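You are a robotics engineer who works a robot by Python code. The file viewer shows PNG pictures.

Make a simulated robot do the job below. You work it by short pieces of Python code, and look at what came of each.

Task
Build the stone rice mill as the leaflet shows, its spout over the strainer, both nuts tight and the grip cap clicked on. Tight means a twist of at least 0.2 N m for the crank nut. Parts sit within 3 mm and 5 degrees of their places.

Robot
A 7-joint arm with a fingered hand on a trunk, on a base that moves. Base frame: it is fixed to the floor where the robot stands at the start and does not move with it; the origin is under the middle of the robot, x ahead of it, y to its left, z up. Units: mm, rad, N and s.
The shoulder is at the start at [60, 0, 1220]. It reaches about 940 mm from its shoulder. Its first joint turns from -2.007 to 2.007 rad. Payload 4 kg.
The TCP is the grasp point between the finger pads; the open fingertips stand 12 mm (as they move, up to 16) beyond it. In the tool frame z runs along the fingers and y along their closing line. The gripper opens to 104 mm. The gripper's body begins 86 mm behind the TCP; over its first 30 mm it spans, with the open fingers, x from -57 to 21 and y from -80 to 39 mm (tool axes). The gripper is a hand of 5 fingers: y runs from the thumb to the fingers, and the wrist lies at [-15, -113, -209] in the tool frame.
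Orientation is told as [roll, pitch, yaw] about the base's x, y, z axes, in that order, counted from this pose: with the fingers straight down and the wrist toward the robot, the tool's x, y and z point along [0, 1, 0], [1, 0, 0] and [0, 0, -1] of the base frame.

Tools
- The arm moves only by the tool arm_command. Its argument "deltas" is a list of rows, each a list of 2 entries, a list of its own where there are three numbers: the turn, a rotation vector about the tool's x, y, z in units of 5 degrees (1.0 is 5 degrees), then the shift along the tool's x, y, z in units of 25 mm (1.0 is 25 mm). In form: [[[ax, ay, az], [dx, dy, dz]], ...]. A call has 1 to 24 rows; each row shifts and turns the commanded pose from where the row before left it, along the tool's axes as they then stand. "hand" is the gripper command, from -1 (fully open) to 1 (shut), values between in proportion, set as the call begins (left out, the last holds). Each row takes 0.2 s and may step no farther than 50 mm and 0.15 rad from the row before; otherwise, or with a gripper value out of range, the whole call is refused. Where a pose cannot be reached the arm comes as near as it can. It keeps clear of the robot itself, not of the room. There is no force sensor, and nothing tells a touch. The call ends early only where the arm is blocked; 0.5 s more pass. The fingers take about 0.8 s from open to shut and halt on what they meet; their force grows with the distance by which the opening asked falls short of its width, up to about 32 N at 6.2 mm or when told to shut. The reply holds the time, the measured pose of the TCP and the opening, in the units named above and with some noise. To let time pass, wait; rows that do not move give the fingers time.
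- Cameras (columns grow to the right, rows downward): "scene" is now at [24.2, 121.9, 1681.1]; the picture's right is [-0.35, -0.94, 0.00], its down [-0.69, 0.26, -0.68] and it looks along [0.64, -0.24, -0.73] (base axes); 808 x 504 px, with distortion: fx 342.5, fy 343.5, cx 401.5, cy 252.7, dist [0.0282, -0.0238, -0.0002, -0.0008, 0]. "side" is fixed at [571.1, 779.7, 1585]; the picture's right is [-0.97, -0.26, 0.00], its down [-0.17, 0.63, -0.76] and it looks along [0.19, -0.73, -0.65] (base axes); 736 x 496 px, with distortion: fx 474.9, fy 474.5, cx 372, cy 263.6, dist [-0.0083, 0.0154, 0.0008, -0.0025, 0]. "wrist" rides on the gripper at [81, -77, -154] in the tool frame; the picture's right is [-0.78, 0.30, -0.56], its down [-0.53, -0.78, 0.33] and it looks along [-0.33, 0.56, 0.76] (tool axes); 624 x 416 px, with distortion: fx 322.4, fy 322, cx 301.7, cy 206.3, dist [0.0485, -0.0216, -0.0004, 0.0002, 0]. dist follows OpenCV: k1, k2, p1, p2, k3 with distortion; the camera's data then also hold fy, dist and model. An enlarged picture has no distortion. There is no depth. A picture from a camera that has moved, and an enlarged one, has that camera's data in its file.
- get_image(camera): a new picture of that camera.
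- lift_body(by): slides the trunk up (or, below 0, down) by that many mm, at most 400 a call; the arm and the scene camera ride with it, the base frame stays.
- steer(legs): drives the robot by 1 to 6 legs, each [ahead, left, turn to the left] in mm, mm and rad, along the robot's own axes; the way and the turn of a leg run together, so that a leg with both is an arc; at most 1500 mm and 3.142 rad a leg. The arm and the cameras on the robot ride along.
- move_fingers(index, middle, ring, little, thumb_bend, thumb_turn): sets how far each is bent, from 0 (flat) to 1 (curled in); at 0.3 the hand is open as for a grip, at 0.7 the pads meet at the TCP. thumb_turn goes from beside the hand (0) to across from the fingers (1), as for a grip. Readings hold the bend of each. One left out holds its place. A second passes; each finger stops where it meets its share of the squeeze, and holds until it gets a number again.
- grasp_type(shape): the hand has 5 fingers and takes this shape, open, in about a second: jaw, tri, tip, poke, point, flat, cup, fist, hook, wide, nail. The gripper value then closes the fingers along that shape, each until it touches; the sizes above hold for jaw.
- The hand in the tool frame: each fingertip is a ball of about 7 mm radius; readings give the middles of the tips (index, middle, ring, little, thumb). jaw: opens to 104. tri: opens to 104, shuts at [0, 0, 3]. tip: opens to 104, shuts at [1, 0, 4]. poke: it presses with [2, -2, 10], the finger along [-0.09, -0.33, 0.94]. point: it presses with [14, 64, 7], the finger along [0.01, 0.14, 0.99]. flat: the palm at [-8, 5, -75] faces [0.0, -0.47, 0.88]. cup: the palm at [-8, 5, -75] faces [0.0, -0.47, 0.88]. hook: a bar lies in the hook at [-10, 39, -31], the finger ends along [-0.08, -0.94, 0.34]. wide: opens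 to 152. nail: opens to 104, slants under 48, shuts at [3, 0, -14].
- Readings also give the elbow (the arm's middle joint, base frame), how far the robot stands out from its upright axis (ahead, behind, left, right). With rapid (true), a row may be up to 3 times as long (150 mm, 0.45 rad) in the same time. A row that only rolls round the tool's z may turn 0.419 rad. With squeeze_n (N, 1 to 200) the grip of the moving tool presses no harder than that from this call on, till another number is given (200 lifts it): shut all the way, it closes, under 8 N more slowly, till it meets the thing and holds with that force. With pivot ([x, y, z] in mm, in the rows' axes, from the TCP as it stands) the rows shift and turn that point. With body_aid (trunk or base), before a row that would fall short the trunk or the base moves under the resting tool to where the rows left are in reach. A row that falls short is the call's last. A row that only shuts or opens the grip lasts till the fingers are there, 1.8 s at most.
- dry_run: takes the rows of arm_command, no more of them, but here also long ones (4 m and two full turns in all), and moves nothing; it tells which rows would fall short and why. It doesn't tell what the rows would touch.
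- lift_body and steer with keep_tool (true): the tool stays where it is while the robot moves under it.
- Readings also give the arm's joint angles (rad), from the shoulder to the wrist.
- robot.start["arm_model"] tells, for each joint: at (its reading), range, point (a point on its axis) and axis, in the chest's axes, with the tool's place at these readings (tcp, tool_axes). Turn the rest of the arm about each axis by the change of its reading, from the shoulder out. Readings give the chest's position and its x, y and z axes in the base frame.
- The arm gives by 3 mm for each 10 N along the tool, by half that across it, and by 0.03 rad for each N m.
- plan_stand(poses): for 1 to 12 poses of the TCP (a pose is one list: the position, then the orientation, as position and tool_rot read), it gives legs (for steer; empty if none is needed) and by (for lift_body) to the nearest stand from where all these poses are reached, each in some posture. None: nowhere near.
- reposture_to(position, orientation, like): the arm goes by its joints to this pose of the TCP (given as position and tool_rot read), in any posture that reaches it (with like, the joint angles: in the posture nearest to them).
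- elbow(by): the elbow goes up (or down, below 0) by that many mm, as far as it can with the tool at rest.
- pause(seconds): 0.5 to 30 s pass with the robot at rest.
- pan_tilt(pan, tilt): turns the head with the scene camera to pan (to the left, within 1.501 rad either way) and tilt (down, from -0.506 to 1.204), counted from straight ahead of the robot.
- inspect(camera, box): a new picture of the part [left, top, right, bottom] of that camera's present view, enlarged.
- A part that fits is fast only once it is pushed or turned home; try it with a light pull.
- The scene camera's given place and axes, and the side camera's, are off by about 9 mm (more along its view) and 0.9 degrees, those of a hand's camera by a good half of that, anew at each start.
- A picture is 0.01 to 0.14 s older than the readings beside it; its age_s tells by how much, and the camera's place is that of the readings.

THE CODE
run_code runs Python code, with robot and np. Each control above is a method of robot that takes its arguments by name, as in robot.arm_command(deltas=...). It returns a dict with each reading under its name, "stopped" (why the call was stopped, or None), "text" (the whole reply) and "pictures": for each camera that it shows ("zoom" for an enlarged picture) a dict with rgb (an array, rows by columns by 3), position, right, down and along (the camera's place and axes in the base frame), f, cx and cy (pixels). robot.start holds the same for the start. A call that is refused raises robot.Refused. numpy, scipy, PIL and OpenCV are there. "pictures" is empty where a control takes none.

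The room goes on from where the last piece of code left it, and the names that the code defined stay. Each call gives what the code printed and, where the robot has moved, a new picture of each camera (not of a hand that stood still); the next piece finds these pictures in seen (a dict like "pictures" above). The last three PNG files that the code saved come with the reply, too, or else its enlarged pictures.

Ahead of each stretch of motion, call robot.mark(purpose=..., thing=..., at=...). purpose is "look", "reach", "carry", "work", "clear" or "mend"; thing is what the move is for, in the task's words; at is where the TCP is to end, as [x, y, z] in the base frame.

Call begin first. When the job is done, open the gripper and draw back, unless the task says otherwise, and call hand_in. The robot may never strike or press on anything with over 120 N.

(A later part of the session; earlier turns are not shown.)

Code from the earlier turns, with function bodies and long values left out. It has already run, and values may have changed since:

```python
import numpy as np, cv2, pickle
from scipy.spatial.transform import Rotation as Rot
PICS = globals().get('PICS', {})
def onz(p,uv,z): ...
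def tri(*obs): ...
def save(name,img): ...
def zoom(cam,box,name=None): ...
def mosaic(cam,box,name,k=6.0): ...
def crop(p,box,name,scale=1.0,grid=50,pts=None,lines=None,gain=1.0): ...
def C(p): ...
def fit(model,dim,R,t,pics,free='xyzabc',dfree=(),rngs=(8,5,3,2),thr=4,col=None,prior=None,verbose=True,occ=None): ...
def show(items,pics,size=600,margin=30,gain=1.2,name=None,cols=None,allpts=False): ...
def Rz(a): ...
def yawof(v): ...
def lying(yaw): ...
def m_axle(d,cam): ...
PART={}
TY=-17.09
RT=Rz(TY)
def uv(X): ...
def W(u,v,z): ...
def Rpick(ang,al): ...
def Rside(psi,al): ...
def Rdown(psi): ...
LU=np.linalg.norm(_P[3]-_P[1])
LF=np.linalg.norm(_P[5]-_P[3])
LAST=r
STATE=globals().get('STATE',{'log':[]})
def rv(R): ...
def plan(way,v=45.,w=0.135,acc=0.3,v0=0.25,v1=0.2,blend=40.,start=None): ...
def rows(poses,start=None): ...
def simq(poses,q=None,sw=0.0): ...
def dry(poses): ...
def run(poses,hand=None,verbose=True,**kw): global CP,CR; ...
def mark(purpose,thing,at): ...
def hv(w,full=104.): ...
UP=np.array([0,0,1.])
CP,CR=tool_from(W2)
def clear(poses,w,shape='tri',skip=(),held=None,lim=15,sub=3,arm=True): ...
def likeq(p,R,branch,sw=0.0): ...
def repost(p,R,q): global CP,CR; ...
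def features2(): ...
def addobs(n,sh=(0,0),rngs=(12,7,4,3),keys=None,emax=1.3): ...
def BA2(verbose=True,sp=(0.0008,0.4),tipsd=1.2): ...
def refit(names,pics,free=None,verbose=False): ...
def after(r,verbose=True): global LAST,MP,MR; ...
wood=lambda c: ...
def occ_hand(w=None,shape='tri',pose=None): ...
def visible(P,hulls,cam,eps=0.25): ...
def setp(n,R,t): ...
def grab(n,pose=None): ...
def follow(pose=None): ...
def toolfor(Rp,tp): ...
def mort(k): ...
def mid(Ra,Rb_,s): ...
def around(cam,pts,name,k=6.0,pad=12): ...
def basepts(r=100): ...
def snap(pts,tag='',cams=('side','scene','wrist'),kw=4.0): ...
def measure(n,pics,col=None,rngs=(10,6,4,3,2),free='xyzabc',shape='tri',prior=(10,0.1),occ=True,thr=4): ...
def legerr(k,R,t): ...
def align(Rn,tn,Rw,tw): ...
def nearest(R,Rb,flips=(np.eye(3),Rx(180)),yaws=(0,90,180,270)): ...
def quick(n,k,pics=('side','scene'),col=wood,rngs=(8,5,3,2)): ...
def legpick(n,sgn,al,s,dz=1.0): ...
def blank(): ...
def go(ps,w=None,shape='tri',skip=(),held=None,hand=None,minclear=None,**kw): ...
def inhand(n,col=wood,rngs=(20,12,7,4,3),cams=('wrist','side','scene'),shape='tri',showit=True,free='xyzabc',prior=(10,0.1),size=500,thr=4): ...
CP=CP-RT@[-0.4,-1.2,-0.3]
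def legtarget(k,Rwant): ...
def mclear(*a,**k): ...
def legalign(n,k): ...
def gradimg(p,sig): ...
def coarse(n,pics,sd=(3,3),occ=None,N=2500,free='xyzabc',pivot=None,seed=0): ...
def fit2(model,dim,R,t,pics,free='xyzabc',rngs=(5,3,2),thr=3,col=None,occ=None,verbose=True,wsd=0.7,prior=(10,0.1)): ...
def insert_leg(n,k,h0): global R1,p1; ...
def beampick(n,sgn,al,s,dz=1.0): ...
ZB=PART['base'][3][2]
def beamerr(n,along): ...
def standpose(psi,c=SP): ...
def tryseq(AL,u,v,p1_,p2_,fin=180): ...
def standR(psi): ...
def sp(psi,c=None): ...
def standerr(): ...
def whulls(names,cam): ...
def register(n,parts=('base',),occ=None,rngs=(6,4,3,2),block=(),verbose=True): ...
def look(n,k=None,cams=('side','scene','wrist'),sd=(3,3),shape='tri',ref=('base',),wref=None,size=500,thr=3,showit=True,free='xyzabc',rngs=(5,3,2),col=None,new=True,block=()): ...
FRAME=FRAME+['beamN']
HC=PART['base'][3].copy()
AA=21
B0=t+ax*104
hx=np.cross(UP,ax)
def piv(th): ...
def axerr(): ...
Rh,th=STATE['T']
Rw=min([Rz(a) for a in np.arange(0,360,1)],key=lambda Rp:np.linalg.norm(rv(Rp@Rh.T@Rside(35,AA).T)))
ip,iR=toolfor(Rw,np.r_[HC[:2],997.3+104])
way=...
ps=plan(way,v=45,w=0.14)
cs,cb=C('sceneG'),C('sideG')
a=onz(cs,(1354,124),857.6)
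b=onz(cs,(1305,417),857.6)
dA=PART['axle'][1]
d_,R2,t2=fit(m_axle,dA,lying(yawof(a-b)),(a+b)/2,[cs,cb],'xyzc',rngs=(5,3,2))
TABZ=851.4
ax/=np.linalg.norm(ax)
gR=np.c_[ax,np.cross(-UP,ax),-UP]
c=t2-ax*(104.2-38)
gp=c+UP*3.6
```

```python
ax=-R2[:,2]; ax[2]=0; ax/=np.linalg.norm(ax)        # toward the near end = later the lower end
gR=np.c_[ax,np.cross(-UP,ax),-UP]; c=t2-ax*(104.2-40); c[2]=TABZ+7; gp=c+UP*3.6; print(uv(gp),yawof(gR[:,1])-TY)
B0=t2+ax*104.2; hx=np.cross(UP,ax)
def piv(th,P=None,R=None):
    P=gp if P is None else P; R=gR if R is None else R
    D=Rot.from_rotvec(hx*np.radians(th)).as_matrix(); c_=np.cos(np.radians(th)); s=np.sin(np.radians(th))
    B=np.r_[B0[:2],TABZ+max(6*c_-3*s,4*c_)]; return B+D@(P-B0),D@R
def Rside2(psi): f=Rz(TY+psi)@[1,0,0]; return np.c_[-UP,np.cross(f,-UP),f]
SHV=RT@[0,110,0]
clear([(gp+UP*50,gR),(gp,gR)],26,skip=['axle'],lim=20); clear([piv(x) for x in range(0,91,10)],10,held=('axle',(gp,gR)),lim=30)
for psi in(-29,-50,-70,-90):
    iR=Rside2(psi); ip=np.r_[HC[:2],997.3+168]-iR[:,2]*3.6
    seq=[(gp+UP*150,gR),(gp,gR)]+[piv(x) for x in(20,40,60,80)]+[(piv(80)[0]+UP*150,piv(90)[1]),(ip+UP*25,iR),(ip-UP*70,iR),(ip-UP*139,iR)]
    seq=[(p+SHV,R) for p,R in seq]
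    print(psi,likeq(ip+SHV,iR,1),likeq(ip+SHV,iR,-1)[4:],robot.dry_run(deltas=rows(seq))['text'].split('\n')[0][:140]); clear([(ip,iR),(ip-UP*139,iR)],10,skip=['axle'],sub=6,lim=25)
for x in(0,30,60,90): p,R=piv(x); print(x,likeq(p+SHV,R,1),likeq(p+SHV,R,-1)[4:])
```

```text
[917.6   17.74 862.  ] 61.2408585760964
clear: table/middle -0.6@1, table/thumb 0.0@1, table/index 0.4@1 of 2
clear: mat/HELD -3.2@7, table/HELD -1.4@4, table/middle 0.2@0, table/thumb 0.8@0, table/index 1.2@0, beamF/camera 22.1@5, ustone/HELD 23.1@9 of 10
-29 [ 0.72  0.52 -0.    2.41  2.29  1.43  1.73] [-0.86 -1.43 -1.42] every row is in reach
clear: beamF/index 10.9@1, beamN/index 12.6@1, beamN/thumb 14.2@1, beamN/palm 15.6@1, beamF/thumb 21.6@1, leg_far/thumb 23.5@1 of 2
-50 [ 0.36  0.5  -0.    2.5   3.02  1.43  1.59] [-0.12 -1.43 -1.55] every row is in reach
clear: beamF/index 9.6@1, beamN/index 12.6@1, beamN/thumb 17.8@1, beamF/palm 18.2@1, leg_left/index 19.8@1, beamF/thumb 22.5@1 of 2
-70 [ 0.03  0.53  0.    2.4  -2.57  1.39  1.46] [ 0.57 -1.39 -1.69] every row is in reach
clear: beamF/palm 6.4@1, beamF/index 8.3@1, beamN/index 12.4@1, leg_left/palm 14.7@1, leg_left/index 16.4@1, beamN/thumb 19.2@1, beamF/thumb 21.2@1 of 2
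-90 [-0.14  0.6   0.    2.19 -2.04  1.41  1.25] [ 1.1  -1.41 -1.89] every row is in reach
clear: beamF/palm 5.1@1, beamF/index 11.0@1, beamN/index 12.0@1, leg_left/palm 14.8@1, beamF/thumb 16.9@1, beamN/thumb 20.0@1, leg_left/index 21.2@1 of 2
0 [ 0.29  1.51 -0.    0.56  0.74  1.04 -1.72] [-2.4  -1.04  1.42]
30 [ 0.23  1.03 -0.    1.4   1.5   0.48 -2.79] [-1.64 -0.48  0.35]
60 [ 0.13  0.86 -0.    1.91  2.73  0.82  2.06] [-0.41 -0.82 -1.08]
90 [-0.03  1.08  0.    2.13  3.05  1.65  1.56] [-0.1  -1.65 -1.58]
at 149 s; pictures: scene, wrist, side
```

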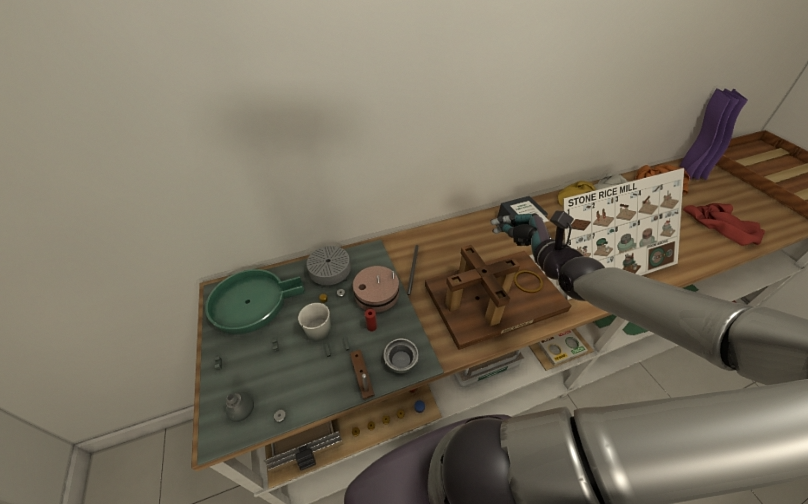

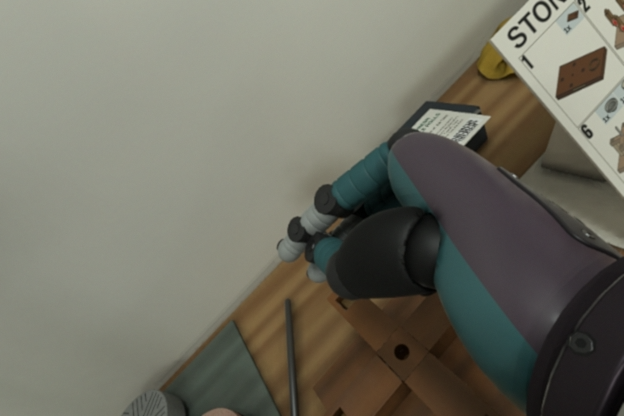

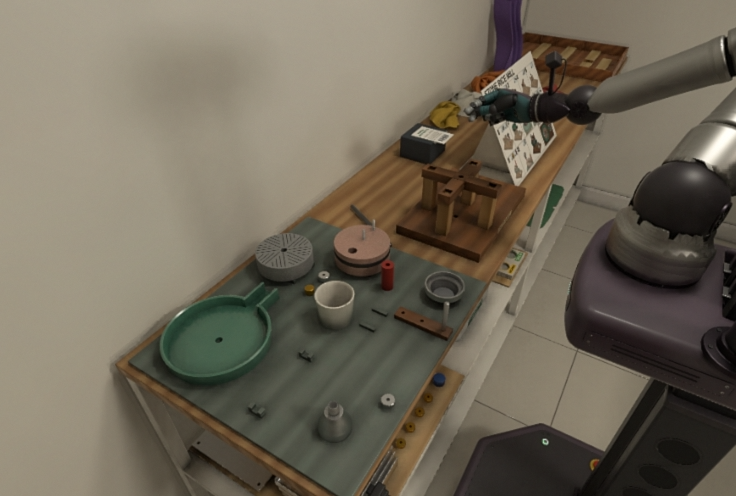

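```python
import os
import inspect as _I
import dis
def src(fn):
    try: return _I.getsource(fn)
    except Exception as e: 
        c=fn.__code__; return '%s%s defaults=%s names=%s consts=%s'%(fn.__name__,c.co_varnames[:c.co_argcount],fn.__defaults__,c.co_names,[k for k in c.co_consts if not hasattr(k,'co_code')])
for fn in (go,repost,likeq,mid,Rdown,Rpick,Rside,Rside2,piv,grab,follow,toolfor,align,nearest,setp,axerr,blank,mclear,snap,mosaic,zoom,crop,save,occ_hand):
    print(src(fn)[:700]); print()
np.set_printoptions(precision=2,suppress=True,linewidth=160)
for nm,R in (('Rdown(0)',Rdown(0)),('Rside(0,0)',Rside(0,0)),('Rside(0,20)',Rside(0,20)),('Rside2(0)',Rside2(0)),('gR',gR),('CR',CR)):
    print(nm,'x',uv(R[:,0]),'y',uv(R[:,1]),'z',uv(R[:,2]))
print(uv(gp),uv(ax),uv(B0) if np.shape(B0)==(3,) else B0,uv(hx) if np.shape(hx)==(3,) else hx)
for n in PART: print(n,uv(PART[n][3]),{k:round(float(v),1) for k,v in PART[n][1].items()})
```

```text
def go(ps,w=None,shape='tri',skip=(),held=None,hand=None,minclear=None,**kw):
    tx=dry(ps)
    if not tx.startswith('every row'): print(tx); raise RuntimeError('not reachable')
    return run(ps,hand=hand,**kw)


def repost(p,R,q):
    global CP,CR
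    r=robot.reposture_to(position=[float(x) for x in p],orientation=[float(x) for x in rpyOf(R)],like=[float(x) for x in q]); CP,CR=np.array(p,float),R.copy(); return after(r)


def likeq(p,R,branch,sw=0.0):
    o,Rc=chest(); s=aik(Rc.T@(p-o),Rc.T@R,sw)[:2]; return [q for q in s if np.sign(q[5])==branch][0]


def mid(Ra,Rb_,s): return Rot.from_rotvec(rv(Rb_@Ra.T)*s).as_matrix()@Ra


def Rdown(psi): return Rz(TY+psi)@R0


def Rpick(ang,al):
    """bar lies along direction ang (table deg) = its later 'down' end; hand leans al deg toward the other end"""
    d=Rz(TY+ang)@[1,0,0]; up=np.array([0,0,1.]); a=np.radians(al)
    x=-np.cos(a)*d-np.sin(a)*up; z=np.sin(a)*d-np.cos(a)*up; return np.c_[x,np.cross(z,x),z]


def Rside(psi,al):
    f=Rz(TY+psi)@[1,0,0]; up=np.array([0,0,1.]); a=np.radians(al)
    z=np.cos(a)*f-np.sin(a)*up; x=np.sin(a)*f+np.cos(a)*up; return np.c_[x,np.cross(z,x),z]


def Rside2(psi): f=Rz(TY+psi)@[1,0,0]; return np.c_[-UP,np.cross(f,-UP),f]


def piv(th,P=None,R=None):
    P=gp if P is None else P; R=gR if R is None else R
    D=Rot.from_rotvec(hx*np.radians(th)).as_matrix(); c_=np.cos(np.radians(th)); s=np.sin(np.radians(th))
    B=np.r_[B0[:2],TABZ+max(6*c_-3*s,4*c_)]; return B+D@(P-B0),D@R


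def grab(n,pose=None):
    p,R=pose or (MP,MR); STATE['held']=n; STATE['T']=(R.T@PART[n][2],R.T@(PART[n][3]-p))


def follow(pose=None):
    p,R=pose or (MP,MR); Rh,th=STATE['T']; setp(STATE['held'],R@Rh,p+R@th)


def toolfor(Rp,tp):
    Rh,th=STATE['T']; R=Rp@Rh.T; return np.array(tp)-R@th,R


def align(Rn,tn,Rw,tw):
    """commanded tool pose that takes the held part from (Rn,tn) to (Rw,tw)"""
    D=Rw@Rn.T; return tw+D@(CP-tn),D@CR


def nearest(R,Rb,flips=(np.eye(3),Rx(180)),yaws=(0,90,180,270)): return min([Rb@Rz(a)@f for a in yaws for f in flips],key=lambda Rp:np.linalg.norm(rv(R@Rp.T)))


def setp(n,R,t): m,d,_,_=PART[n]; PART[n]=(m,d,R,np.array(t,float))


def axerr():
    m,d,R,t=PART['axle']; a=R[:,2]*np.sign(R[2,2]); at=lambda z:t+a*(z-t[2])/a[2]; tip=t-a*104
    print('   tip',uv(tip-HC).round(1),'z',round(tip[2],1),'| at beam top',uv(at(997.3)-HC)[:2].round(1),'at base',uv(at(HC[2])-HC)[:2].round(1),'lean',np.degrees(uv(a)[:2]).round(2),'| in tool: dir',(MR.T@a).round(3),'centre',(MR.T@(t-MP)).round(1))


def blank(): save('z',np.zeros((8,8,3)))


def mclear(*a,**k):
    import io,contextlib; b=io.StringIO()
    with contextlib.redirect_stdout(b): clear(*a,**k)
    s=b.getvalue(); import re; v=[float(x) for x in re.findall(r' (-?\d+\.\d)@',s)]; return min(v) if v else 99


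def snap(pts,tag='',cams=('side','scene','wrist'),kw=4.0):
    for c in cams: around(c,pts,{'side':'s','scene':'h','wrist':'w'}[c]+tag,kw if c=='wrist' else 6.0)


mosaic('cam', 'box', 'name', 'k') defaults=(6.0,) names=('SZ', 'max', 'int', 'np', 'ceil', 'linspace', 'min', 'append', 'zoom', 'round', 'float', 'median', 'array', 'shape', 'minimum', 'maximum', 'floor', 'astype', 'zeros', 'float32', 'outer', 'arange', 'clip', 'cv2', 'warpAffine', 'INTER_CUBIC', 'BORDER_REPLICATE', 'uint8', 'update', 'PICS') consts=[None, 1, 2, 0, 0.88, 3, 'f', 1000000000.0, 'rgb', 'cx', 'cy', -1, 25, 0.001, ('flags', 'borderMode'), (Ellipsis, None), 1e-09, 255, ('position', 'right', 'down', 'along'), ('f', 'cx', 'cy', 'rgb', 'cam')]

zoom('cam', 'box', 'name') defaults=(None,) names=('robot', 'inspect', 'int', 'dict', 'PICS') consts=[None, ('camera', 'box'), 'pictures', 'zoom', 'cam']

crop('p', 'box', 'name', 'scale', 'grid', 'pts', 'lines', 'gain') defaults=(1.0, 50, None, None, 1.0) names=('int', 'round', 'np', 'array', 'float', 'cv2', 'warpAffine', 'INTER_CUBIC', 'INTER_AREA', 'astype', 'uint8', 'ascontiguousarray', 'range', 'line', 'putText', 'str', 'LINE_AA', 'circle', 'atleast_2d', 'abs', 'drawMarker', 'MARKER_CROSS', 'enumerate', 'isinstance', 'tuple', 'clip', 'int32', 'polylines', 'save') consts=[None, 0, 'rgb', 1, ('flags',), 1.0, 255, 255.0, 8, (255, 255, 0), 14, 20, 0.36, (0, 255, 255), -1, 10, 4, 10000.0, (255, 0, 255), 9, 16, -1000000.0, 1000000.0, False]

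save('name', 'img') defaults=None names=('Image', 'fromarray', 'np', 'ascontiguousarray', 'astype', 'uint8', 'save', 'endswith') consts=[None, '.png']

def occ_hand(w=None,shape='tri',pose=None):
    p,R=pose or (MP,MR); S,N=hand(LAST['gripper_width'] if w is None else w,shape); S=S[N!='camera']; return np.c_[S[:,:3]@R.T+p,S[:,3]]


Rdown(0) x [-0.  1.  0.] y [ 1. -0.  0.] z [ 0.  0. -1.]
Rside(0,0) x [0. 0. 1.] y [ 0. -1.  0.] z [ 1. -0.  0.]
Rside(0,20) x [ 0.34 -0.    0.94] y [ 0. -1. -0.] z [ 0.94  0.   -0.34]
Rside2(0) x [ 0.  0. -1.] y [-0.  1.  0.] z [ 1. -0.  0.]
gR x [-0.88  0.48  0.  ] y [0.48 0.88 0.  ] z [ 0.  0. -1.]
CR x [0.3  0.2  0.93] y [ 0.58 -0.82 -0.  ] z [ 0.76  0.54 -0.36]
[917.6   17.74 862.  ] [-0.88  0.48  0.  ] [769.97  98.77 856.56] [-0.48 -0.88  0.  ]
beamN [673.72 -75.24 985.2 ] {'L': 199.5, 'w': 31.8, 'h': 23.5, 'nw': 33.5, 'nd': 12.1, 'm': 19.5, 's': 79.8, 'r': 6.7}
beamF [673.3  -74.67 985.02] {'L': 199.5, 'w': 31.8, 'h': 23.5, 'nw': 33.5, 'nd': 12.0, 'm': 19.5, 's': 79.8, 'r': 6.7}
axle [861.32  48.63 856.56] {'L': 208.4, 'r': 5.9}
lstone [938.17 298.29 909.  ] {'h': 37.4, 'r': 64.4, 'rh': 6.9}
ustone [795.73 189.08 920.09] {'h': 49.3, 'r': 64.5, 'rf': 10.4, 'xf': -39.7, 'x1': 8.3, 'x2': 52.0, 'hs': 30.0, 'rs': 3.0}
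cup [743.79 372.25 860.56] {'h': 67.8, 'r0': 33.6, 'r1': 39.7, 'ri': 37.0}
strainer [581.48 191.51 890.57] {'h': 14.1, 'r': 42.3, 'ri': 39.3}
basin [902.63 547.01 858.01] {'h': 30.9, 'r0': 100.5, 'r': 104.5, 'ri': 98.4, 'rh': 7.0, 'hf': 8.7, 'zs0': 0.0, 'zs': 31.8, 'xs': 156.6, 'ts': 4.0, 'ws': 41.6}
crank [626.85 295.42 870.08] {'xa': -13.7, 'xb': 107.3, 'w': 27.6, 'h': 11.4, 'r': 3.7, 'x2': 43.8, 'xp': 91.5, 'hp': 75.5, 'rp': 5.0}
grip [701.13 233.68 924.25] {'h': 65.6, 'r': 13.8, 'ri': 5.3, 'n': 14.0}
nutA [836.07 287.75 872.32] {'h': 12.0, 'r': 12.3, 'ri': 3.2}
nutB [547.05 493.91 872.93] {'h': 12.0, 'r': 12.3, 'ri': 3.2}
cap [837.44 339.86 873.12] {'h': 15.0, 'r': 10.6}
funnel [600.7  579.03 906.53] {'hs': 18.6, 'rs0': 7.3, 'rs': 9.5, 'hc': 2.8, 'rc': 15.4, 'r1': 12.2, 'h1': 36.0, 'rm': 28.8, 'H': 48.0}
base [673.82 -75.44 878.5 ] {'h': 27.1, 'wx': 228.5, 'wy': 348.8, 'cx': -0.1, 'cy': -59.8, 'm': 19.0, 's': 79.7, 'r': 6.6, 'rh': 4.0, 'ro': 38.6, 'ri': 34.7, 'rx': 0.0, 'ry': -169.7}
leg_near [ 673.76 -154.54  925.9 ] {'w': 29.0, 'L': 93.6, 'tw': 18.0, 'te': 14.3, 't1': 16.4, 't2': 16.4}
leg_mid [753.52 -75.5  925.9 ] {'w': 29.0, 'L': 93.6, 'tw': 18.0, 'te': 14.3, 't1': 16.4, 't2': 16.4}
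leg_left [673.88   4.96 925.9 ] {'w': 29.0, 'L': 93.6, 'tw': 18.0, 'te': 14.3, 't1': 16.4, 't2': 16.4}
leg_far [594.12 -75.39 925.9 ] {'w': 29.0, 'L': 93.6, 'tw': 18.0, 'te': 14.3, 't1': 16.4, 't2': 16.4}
at 149 s; pictures: none, as the robot has not moved
```

```python
a=mosaic('side',[60,60,700,440],'ov_side',k=2.5); b=mosaic('scene',[100,60,700,440],'ov_scene',k=2.5)
save('ov_side',PICS['ov_side']['rgb']); save('ov_scene',PICS['ov_scene']['rgb'])
print(LAST['text'])
```

```text
time: 149.0
position: [621.3, -270.5, 1156.7]
tool_rot: [1.203, 0.006, -1.259]
gripper_width: 0.1
shape: tri
bend: [0.72, 0.75, 1.0, 1.0, 0.79, 1.0]
fingertips: [[10.3, -2.3, 1.9], [-11.1, -5.2, -2.5], [-25.4, -5.4, -65.1], [-37.0, -5.5, -69.8], [-0.6, 9.4, -4.0]]
joint angles: [1.915, 1.016, 1.185, 2.07, -1.133, -0.269, 1.293]
elbow: [116.7, -117.2, 1405.2]
joints allow a turn about the tool's z of: [3.491, -5.934]
trunk travel left (down, up): [-800.0, 190.0]
robot x, y, heading: [235.0, 136.4, -0.286]
stands out: [499.0, 276.0, 276.0, 366.0]
chest position: [235.5, 134.8, 1219.6]
chest axes: [[0.9598, -0.2806, -0.0003], [0.2806, 0.9598, 0.0009], [0.0, -0.0009, 1.0]]
head pan, tilt: [-0.358, 0.82]
at 149 s; pictures: ov_side.png, ov_scene.png
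```

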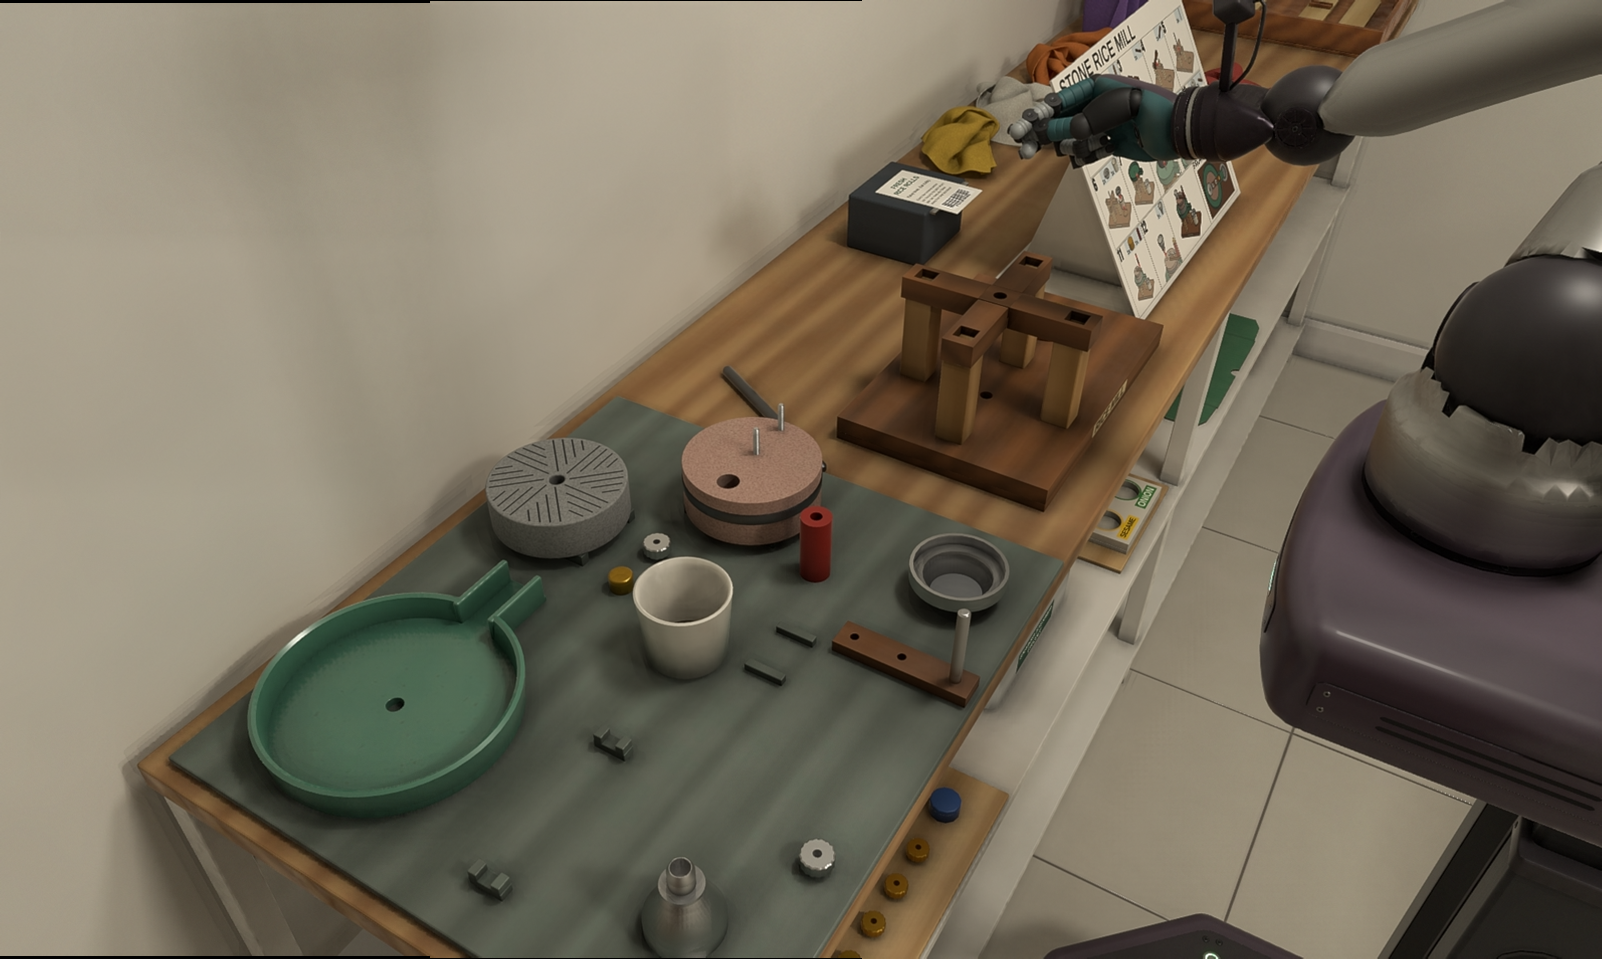

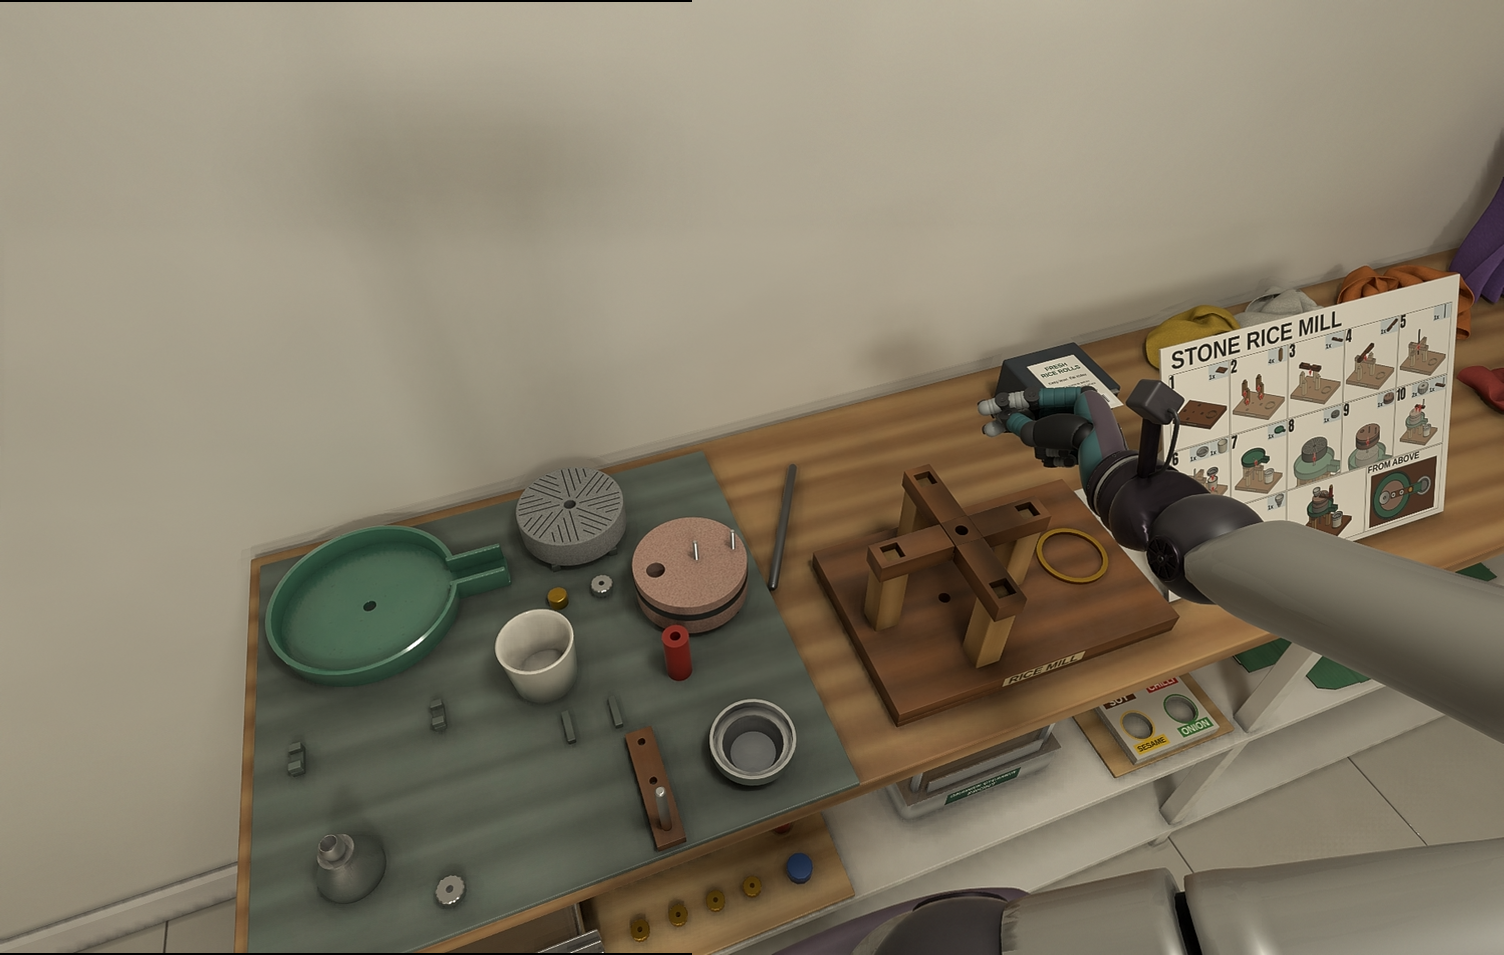

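```python
mark('mend','axle',gp)
r=robot.steer(legs=[[0,-110,0]]); after(r); CP,CR=MP.copy(),MR.copy()
print(r['robot x, y, heading'],uv(np.r_[r['robot x, y, heading'][:2],0]))
R2,t2=look('axle',cams=('scene','side'),sd=None,ref=FRAME,free='xyc',showit=False)
print(uv(t2),yawof(uv(R2[:,2])))
# check of odometry against the frame
for cam in ('scene',):
    snap(basepts(100),'0',(cam,)); register('h0',FRAME,occ=occ_hand())
show([PART[k] for k in FRAME]+[PART['axle']],['h1'],900,name='chk')
print(LU,LF)
```

```text
t 150.9 stopped None | tcp [ 674.1 -186.8 1156.4] err [   0.4 -111.5   -0.3] [   1.1 -111.1    0.3] rot [ 0.11  0.15 -0.34] | w 0.1 q [ 1.92  1.02  1.19  2.07 -1.13 -0.27  1.29] cz 1220.9
[207.7, 29.2, -0.289] [189.95  88.95   0.  ]
fit2 [861.2  48.8 856.6] [(104, 0.22), (85, 0.21)] cam shifts [[4.0, -0.9, -4.7], [-1.0, 1.3, 1.0]]
[861.2   48.83 856.56] -28.76074392194795
reg h0 shift [-0.2 -0.   0.5] [-0.01 -0.01  0.06] n 585 med 0.4
349.9983142866041 349.9729215326708
at 151 s; pictures: scene, wrist, side, chk.png
```

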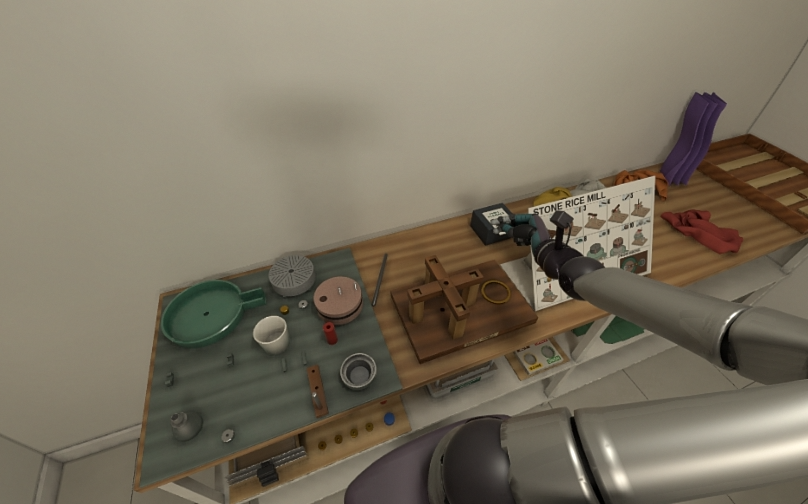

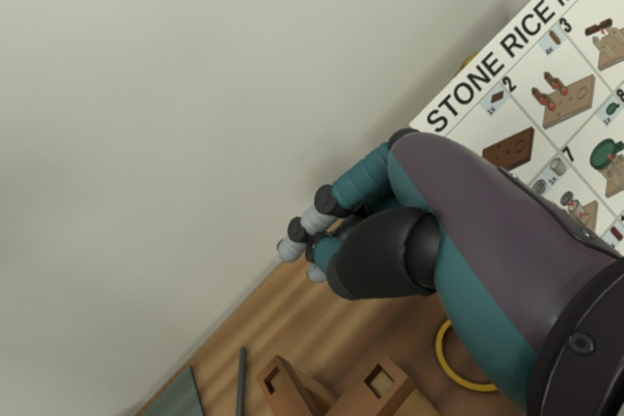

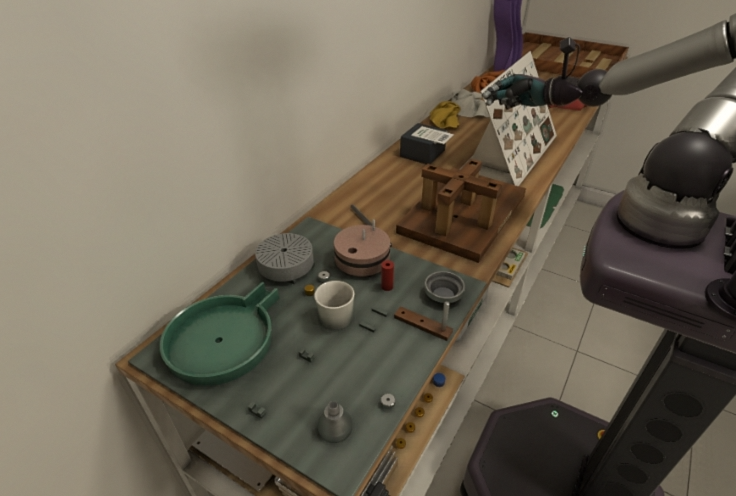

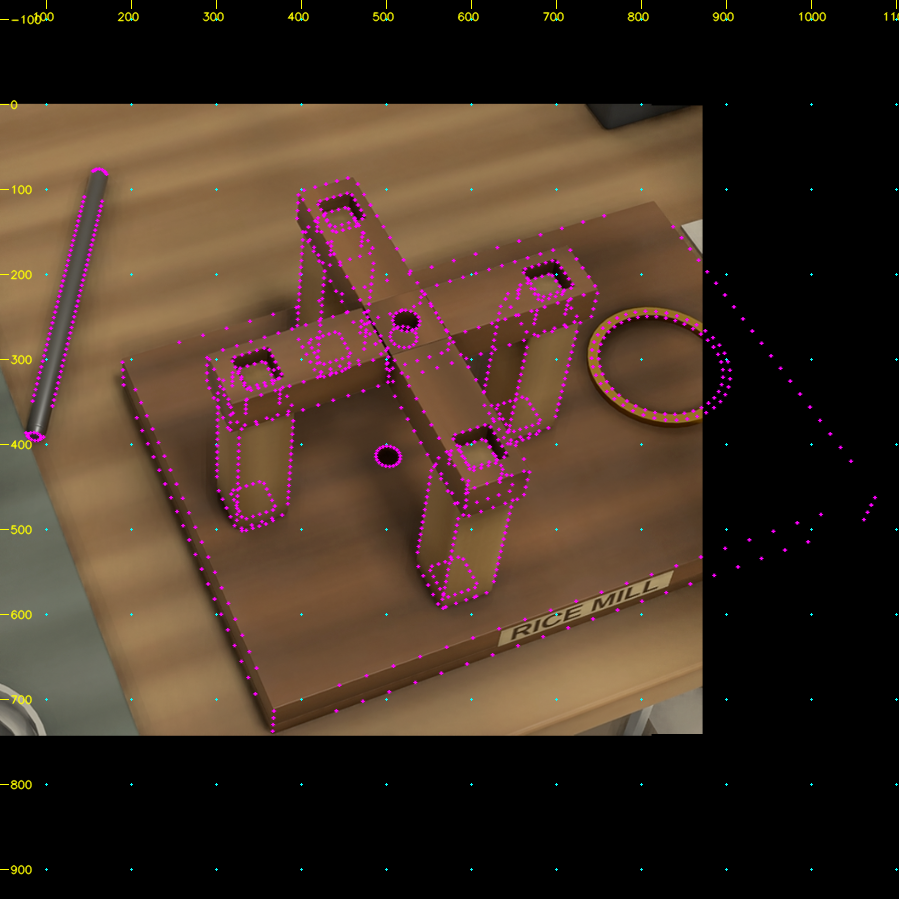

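```python
hov=gp+UP*22
for s,zz in ((0.5,1090),):
    pm=(CP+gp)/2; pm[2]=zz
    way=[(pm,mid(CR,gR,0.6),120),(gp+UP*70,gR,40),(hov,gR)]
    ps=plan(way); print(len(ps)); print(dry(ps)); clear(ps,26,skip=('axle',))
print(np.degrees(np.linalg.norm(rv(gR@CR.T))))
Q=simq(ps); print(Q[::3])
pv=[piv(t) for t in np.arange(8,81,8)]
print(dry(ps[::2]+[(gp,gR)]+pv))
clear([(gp,gR)]+pv,12,held=('axle',(gp,gR)))
```

```text
20
every row is in reach
fingertips at the last pose, as now bent (base frame): [[876.0, -247.0, 882.0], [888.0, -264.0, 886.0], [898.0, -274.0, 949.0], [906.0, -282.0, 954.0], [892.0, -245.0, 888.0]]
clear: all > 15 of 20
128.76160791393477
[[ 0.98  0.56 -0.    2.05 -1.15 -1.    1.82]
 [ 0.92  0.65 -0.    1.9  -1.32 -1.06  1.68]
 [ 0.83  0.74 -0.    1.72 -1.52 -1.08  1.57]
 [ 0.71  0.82 -0.    1.52 -1.75 -1.08  1.5 ]
 [ 0.56  0.96 -0.    1.29 -1.96 -1.05  1.44]
 [ 0.4   1.17 -0.    0.98 -2.21 -1.03  1.42]
 [ 0.29  1.42 -0.    0.64 -2.4  -1.05  1.43]]
every row is in reach
fingertips at the last pose, as now bent (base frame): [[781.0, -150.0, 1008.0], [779.0, -152.0, 1030.0], [737.0, -109.0, 1054.0], [735.0, -107.0, 1067.0], [788.0, -138.0, 1019.0]]
clear: mat/HELD -3.3@5, table/HELD -1.4@5, table/middle -0.6@0, table/thumb 0.0@0, table/index 0.4@0 of 11
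at 151 s; pictures: scene, wrist, side
```

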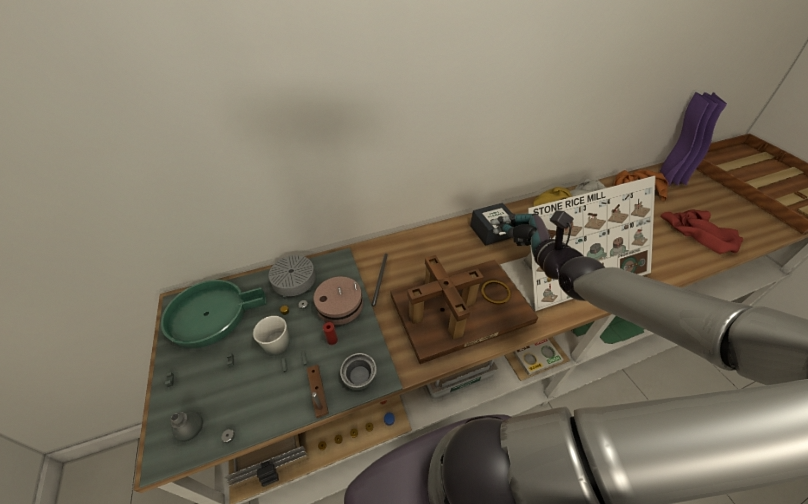

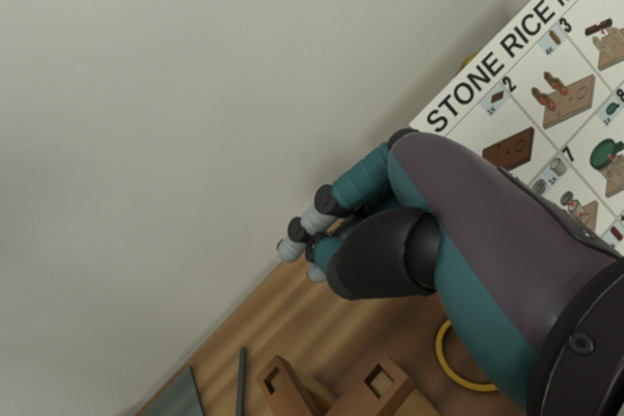

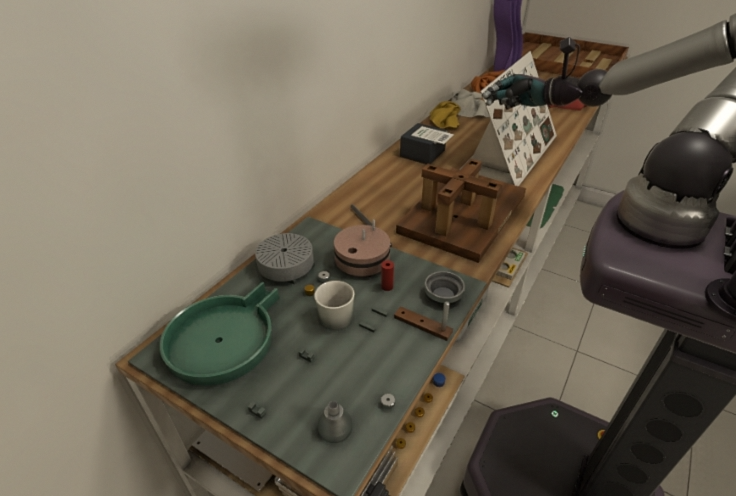

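```python
mark('mend','axle',gp)
r=run(ps,hand=hv(28,102),squeeze_n=12)
print(r['fingertips'],r['bend'])
R2,t2=look('axle',cams=('scene','side','wrist'),sd=None,ref=FRAME,free='xyc')
a=R2[:,2]; print('in tool: dir',MR.T@a,'nearest pt',MR.T@(t2+a*((MP-t2)@a)-MP))
```

```text
t 155.6 stopped None | tcp [921.3  18.6 884.5] err [3.7 0.9 0.5] [4.6 0.9 1.7] rot [-0.   -0.04  0.19] | w 14.1 q [ 0.3   1.45  0.04  0.61 -2.45 -1.04  1.44] cz 1219.3
[[7.8, 4.7, 0.1], [-9.3, -1.1, -7.4], [-24.5, -7.1, -56.2], [-36.0, -8.7, -61.7], [0.9, 8.5, -7.6]] [0.72, 0.75, 0.95, 0.96, 0.8, 1.0]
fit2 [861.6  48.3 856.6] [(97, 0.19), (76, 0.4), (74, 0.08)] cam shifts [[2.5, -0.7, -3.0], [-1.1, 1.5, 1.2], [0.1, 0.3, 0.4]]
in tool: dir [-1. -0.  0.] nearest pt [ 0.02 -2.55 27.93]
at 167 s; pictures: scene, wrist, side, c537555.png
```

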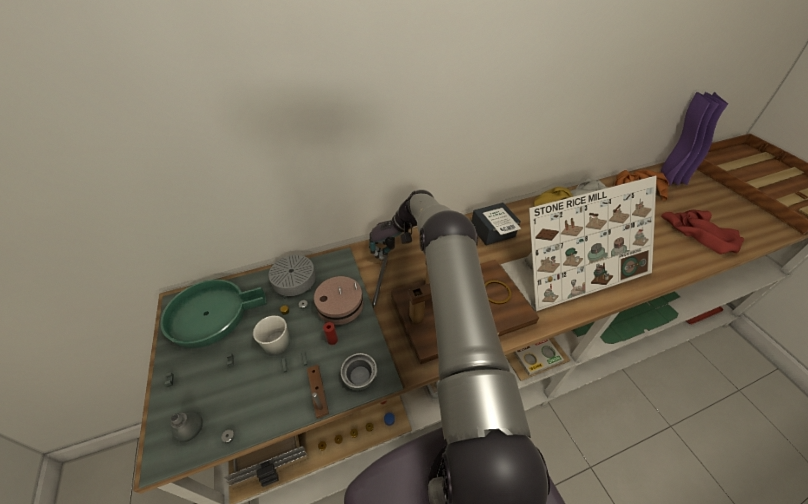

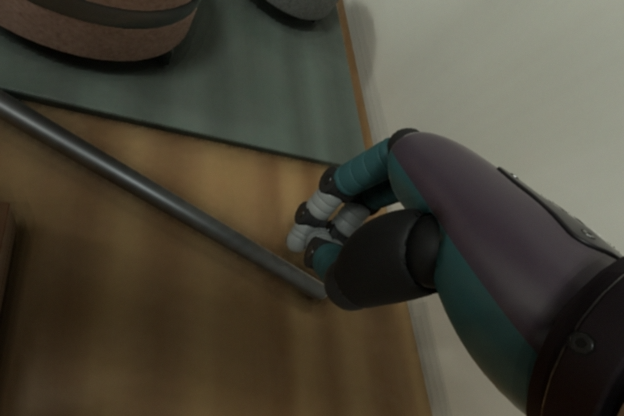

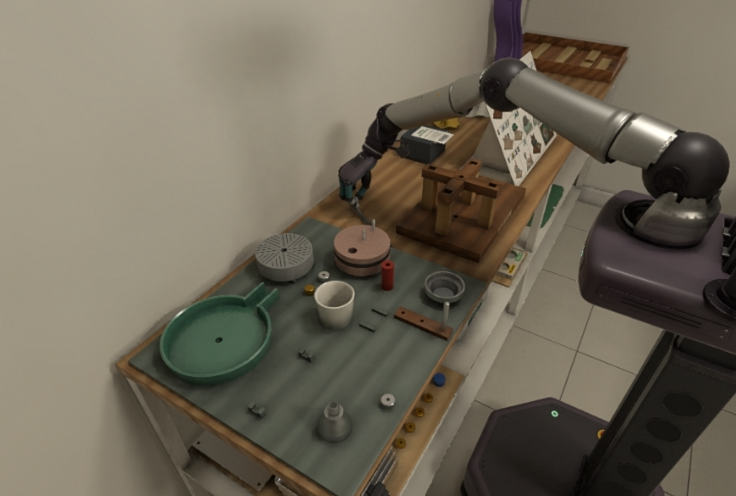

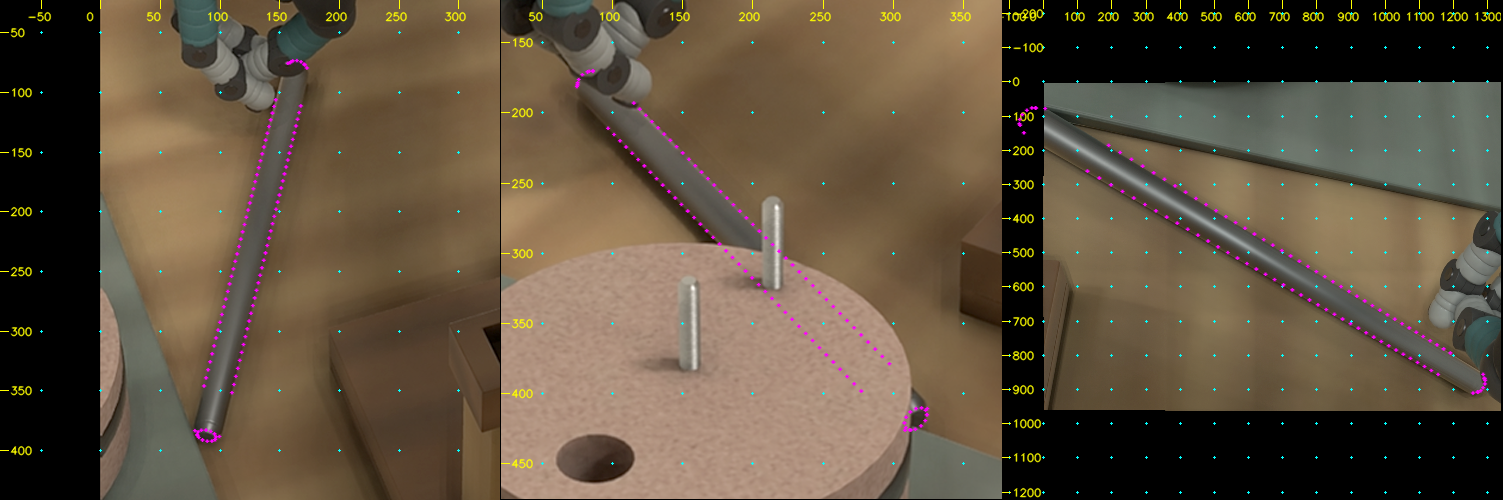

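```python
tgt=CP+MR@np.array([0,-2.5,0])
r=run([(tgt,CR),(tgt,CR)],hand=hv(56,102),squeeze_n=200)
print(r['fingertips'],r['bend'])
```

```text
t 170.8 stopped None | tcp [918.6  15.8 883.8] err [ 2.2  0.2 -0.2] [ 3.   1.6 -0.2] rot [ 0.02 -0.07  0.21] | w 55.2 q [ 0.3   1.45  0.04  0.62 -2.45 -1.04  1.43] cz 1219.3
[[8.1, 34.6, 3.9], [-8.4, 34.8, 4.1], [-24.5, -7.1, -56.2], [-36.0, -8.7, -61.7], [0.4, -37.2, 2.3]] [0.48, 0.48, 0.95, 0.96, 0.5, 1.0]
at 171 s; pictures: scene, wrist, side
```

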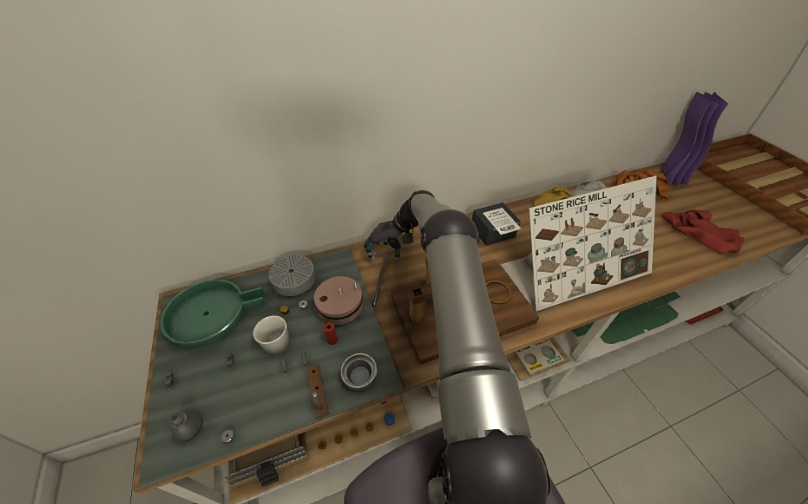

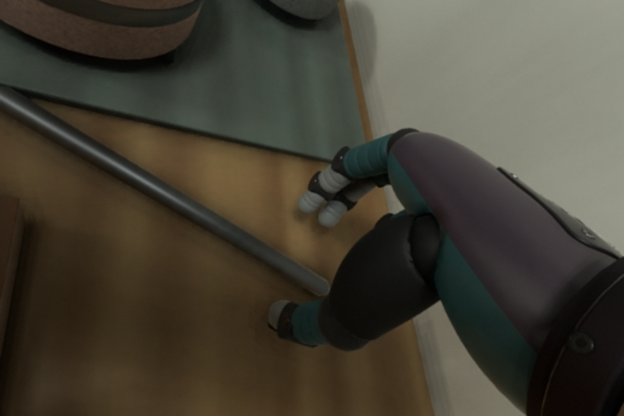

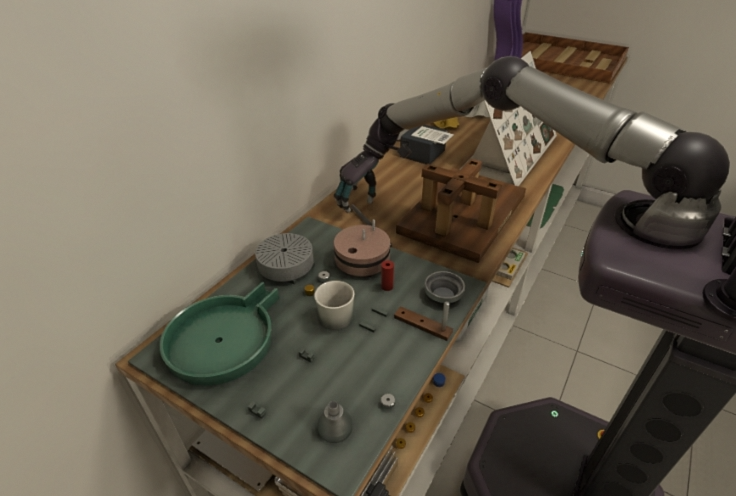

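```python
m,d,Ra,ta=PART['axle']; a=Ra[:,2]; off=MR.T@(ta+a*((MP-ta)@a)-MP); print(off)
tgt=CP+MR@np.array([0,off[1]+0.6,0]); tgt[2]=CP[2]-(MP[2]-861.6)
r=run(plan([(tgt,CR)],v=14),hand=hv(26,102))
print(r['fingertips'],r['bend'])
R2,t2=look('axle',cams=('scene','wrist'),sd=None,ref=None,free='xyc',showit=False)
a=R2[:,2]; print('in tool: dir',MR.T@a,'nearest pt',MR.T@(t2+a*((MP-t2)@a)-MP))
zoom('wrist',[230,160,410,330],'zz'); save('zz',PICS['zz']['rgb'])
```

```text
[ 0.02  1.19 27.2 ]
t 172.2 stopped None | tcp [919.4  17.2 861.9] err [2.2 0.1 0.1] [2.5 1.6 0.5] rot [-0.02  0.05  0.06] | w 22.3 q [ 0.3   1.5   0.04  0.58 -2.44 -1.03  1.42] cz 1219.3
[[8.6, 16.5, 2.9], [-9.7, 16.0, 2.8], [-25.3, -6.8, -56.6], [-35.6, -8.6, -63.1], [1.0, -13.2, 2.0]] [0.64, 0.64, 0.96, 0.97, 0.62, 1.0]
fit2 [861.9  50.1 856.6] [(104, 0.31), (76, 0.07)] cam shifts [[3.1, -0.9, -4.0], [0.4, 0.7, 0.2]]
in tool: dir [-1.    0.02 -0.  ] nearest pt [0.05 2.53 5.36]
at 172 s; pictures: scene, wrist, side, zz.png
```

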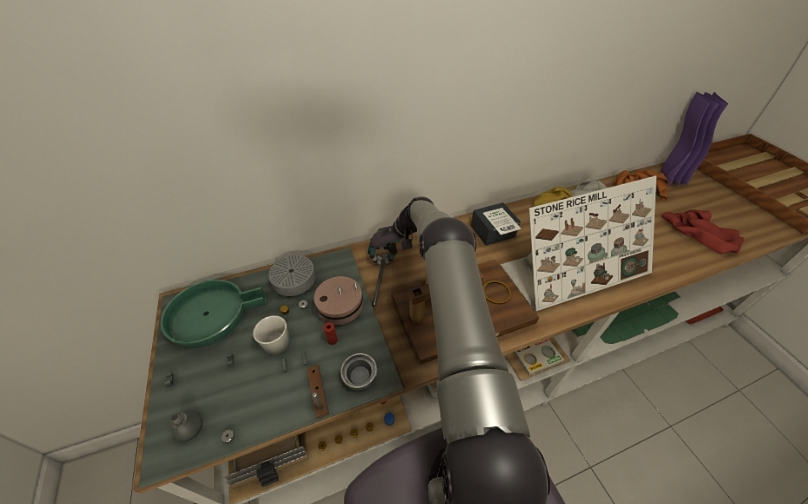

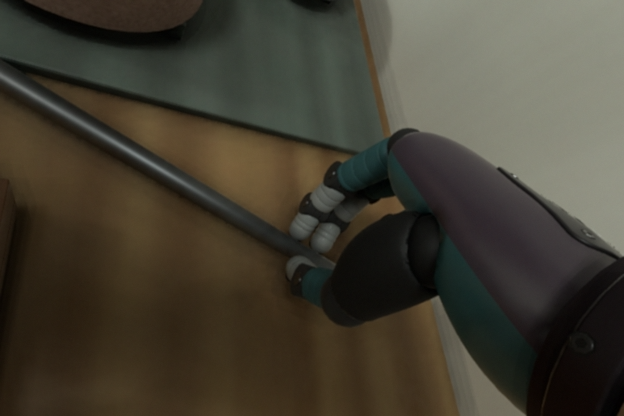

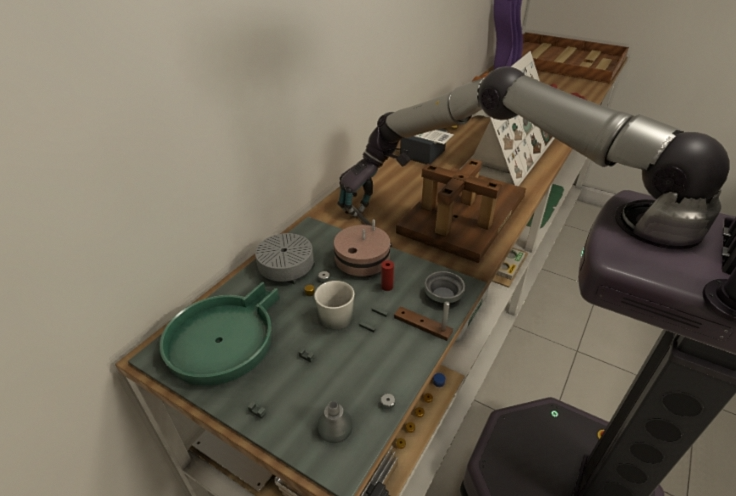

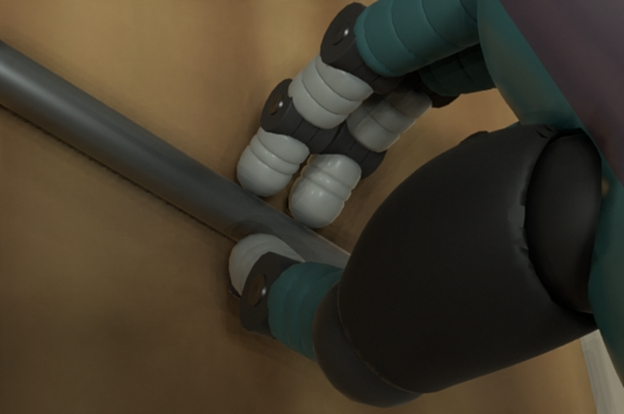

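```python
r=run([(CP+UP*0.3,CR)],hand=1.0,squeeze_n=11)
print(r['fingertips'],r['bend'])
zoom('wrist',[230,160,410,330],'zz'); save('zz',PICS['zz']['rgb'])
```

```text
t 173.5 stopped None | tcp [919.3  17.3 862.3] err [2.  0.2 0.2] [2.3 1.7 0.5] rot [-0.06  0.05  0.07] | w 5.9 q [ 0.3   1.5   0.04  0.58 -2.44 -1.03  1.42] cz 1219.3
[[8.8, 9.9, 4.0], [-8.7, 10.3, 3.8], [-25.2, -7.0, -57.9], [-35.6, -8.8, -64.4], [0.4, -11.5, 2.7]] [0.67, 0.67, 0.97, 0.98, 0.68, 1.0]
at 173 s; pictures: scene, wrist, side, zz.png
```

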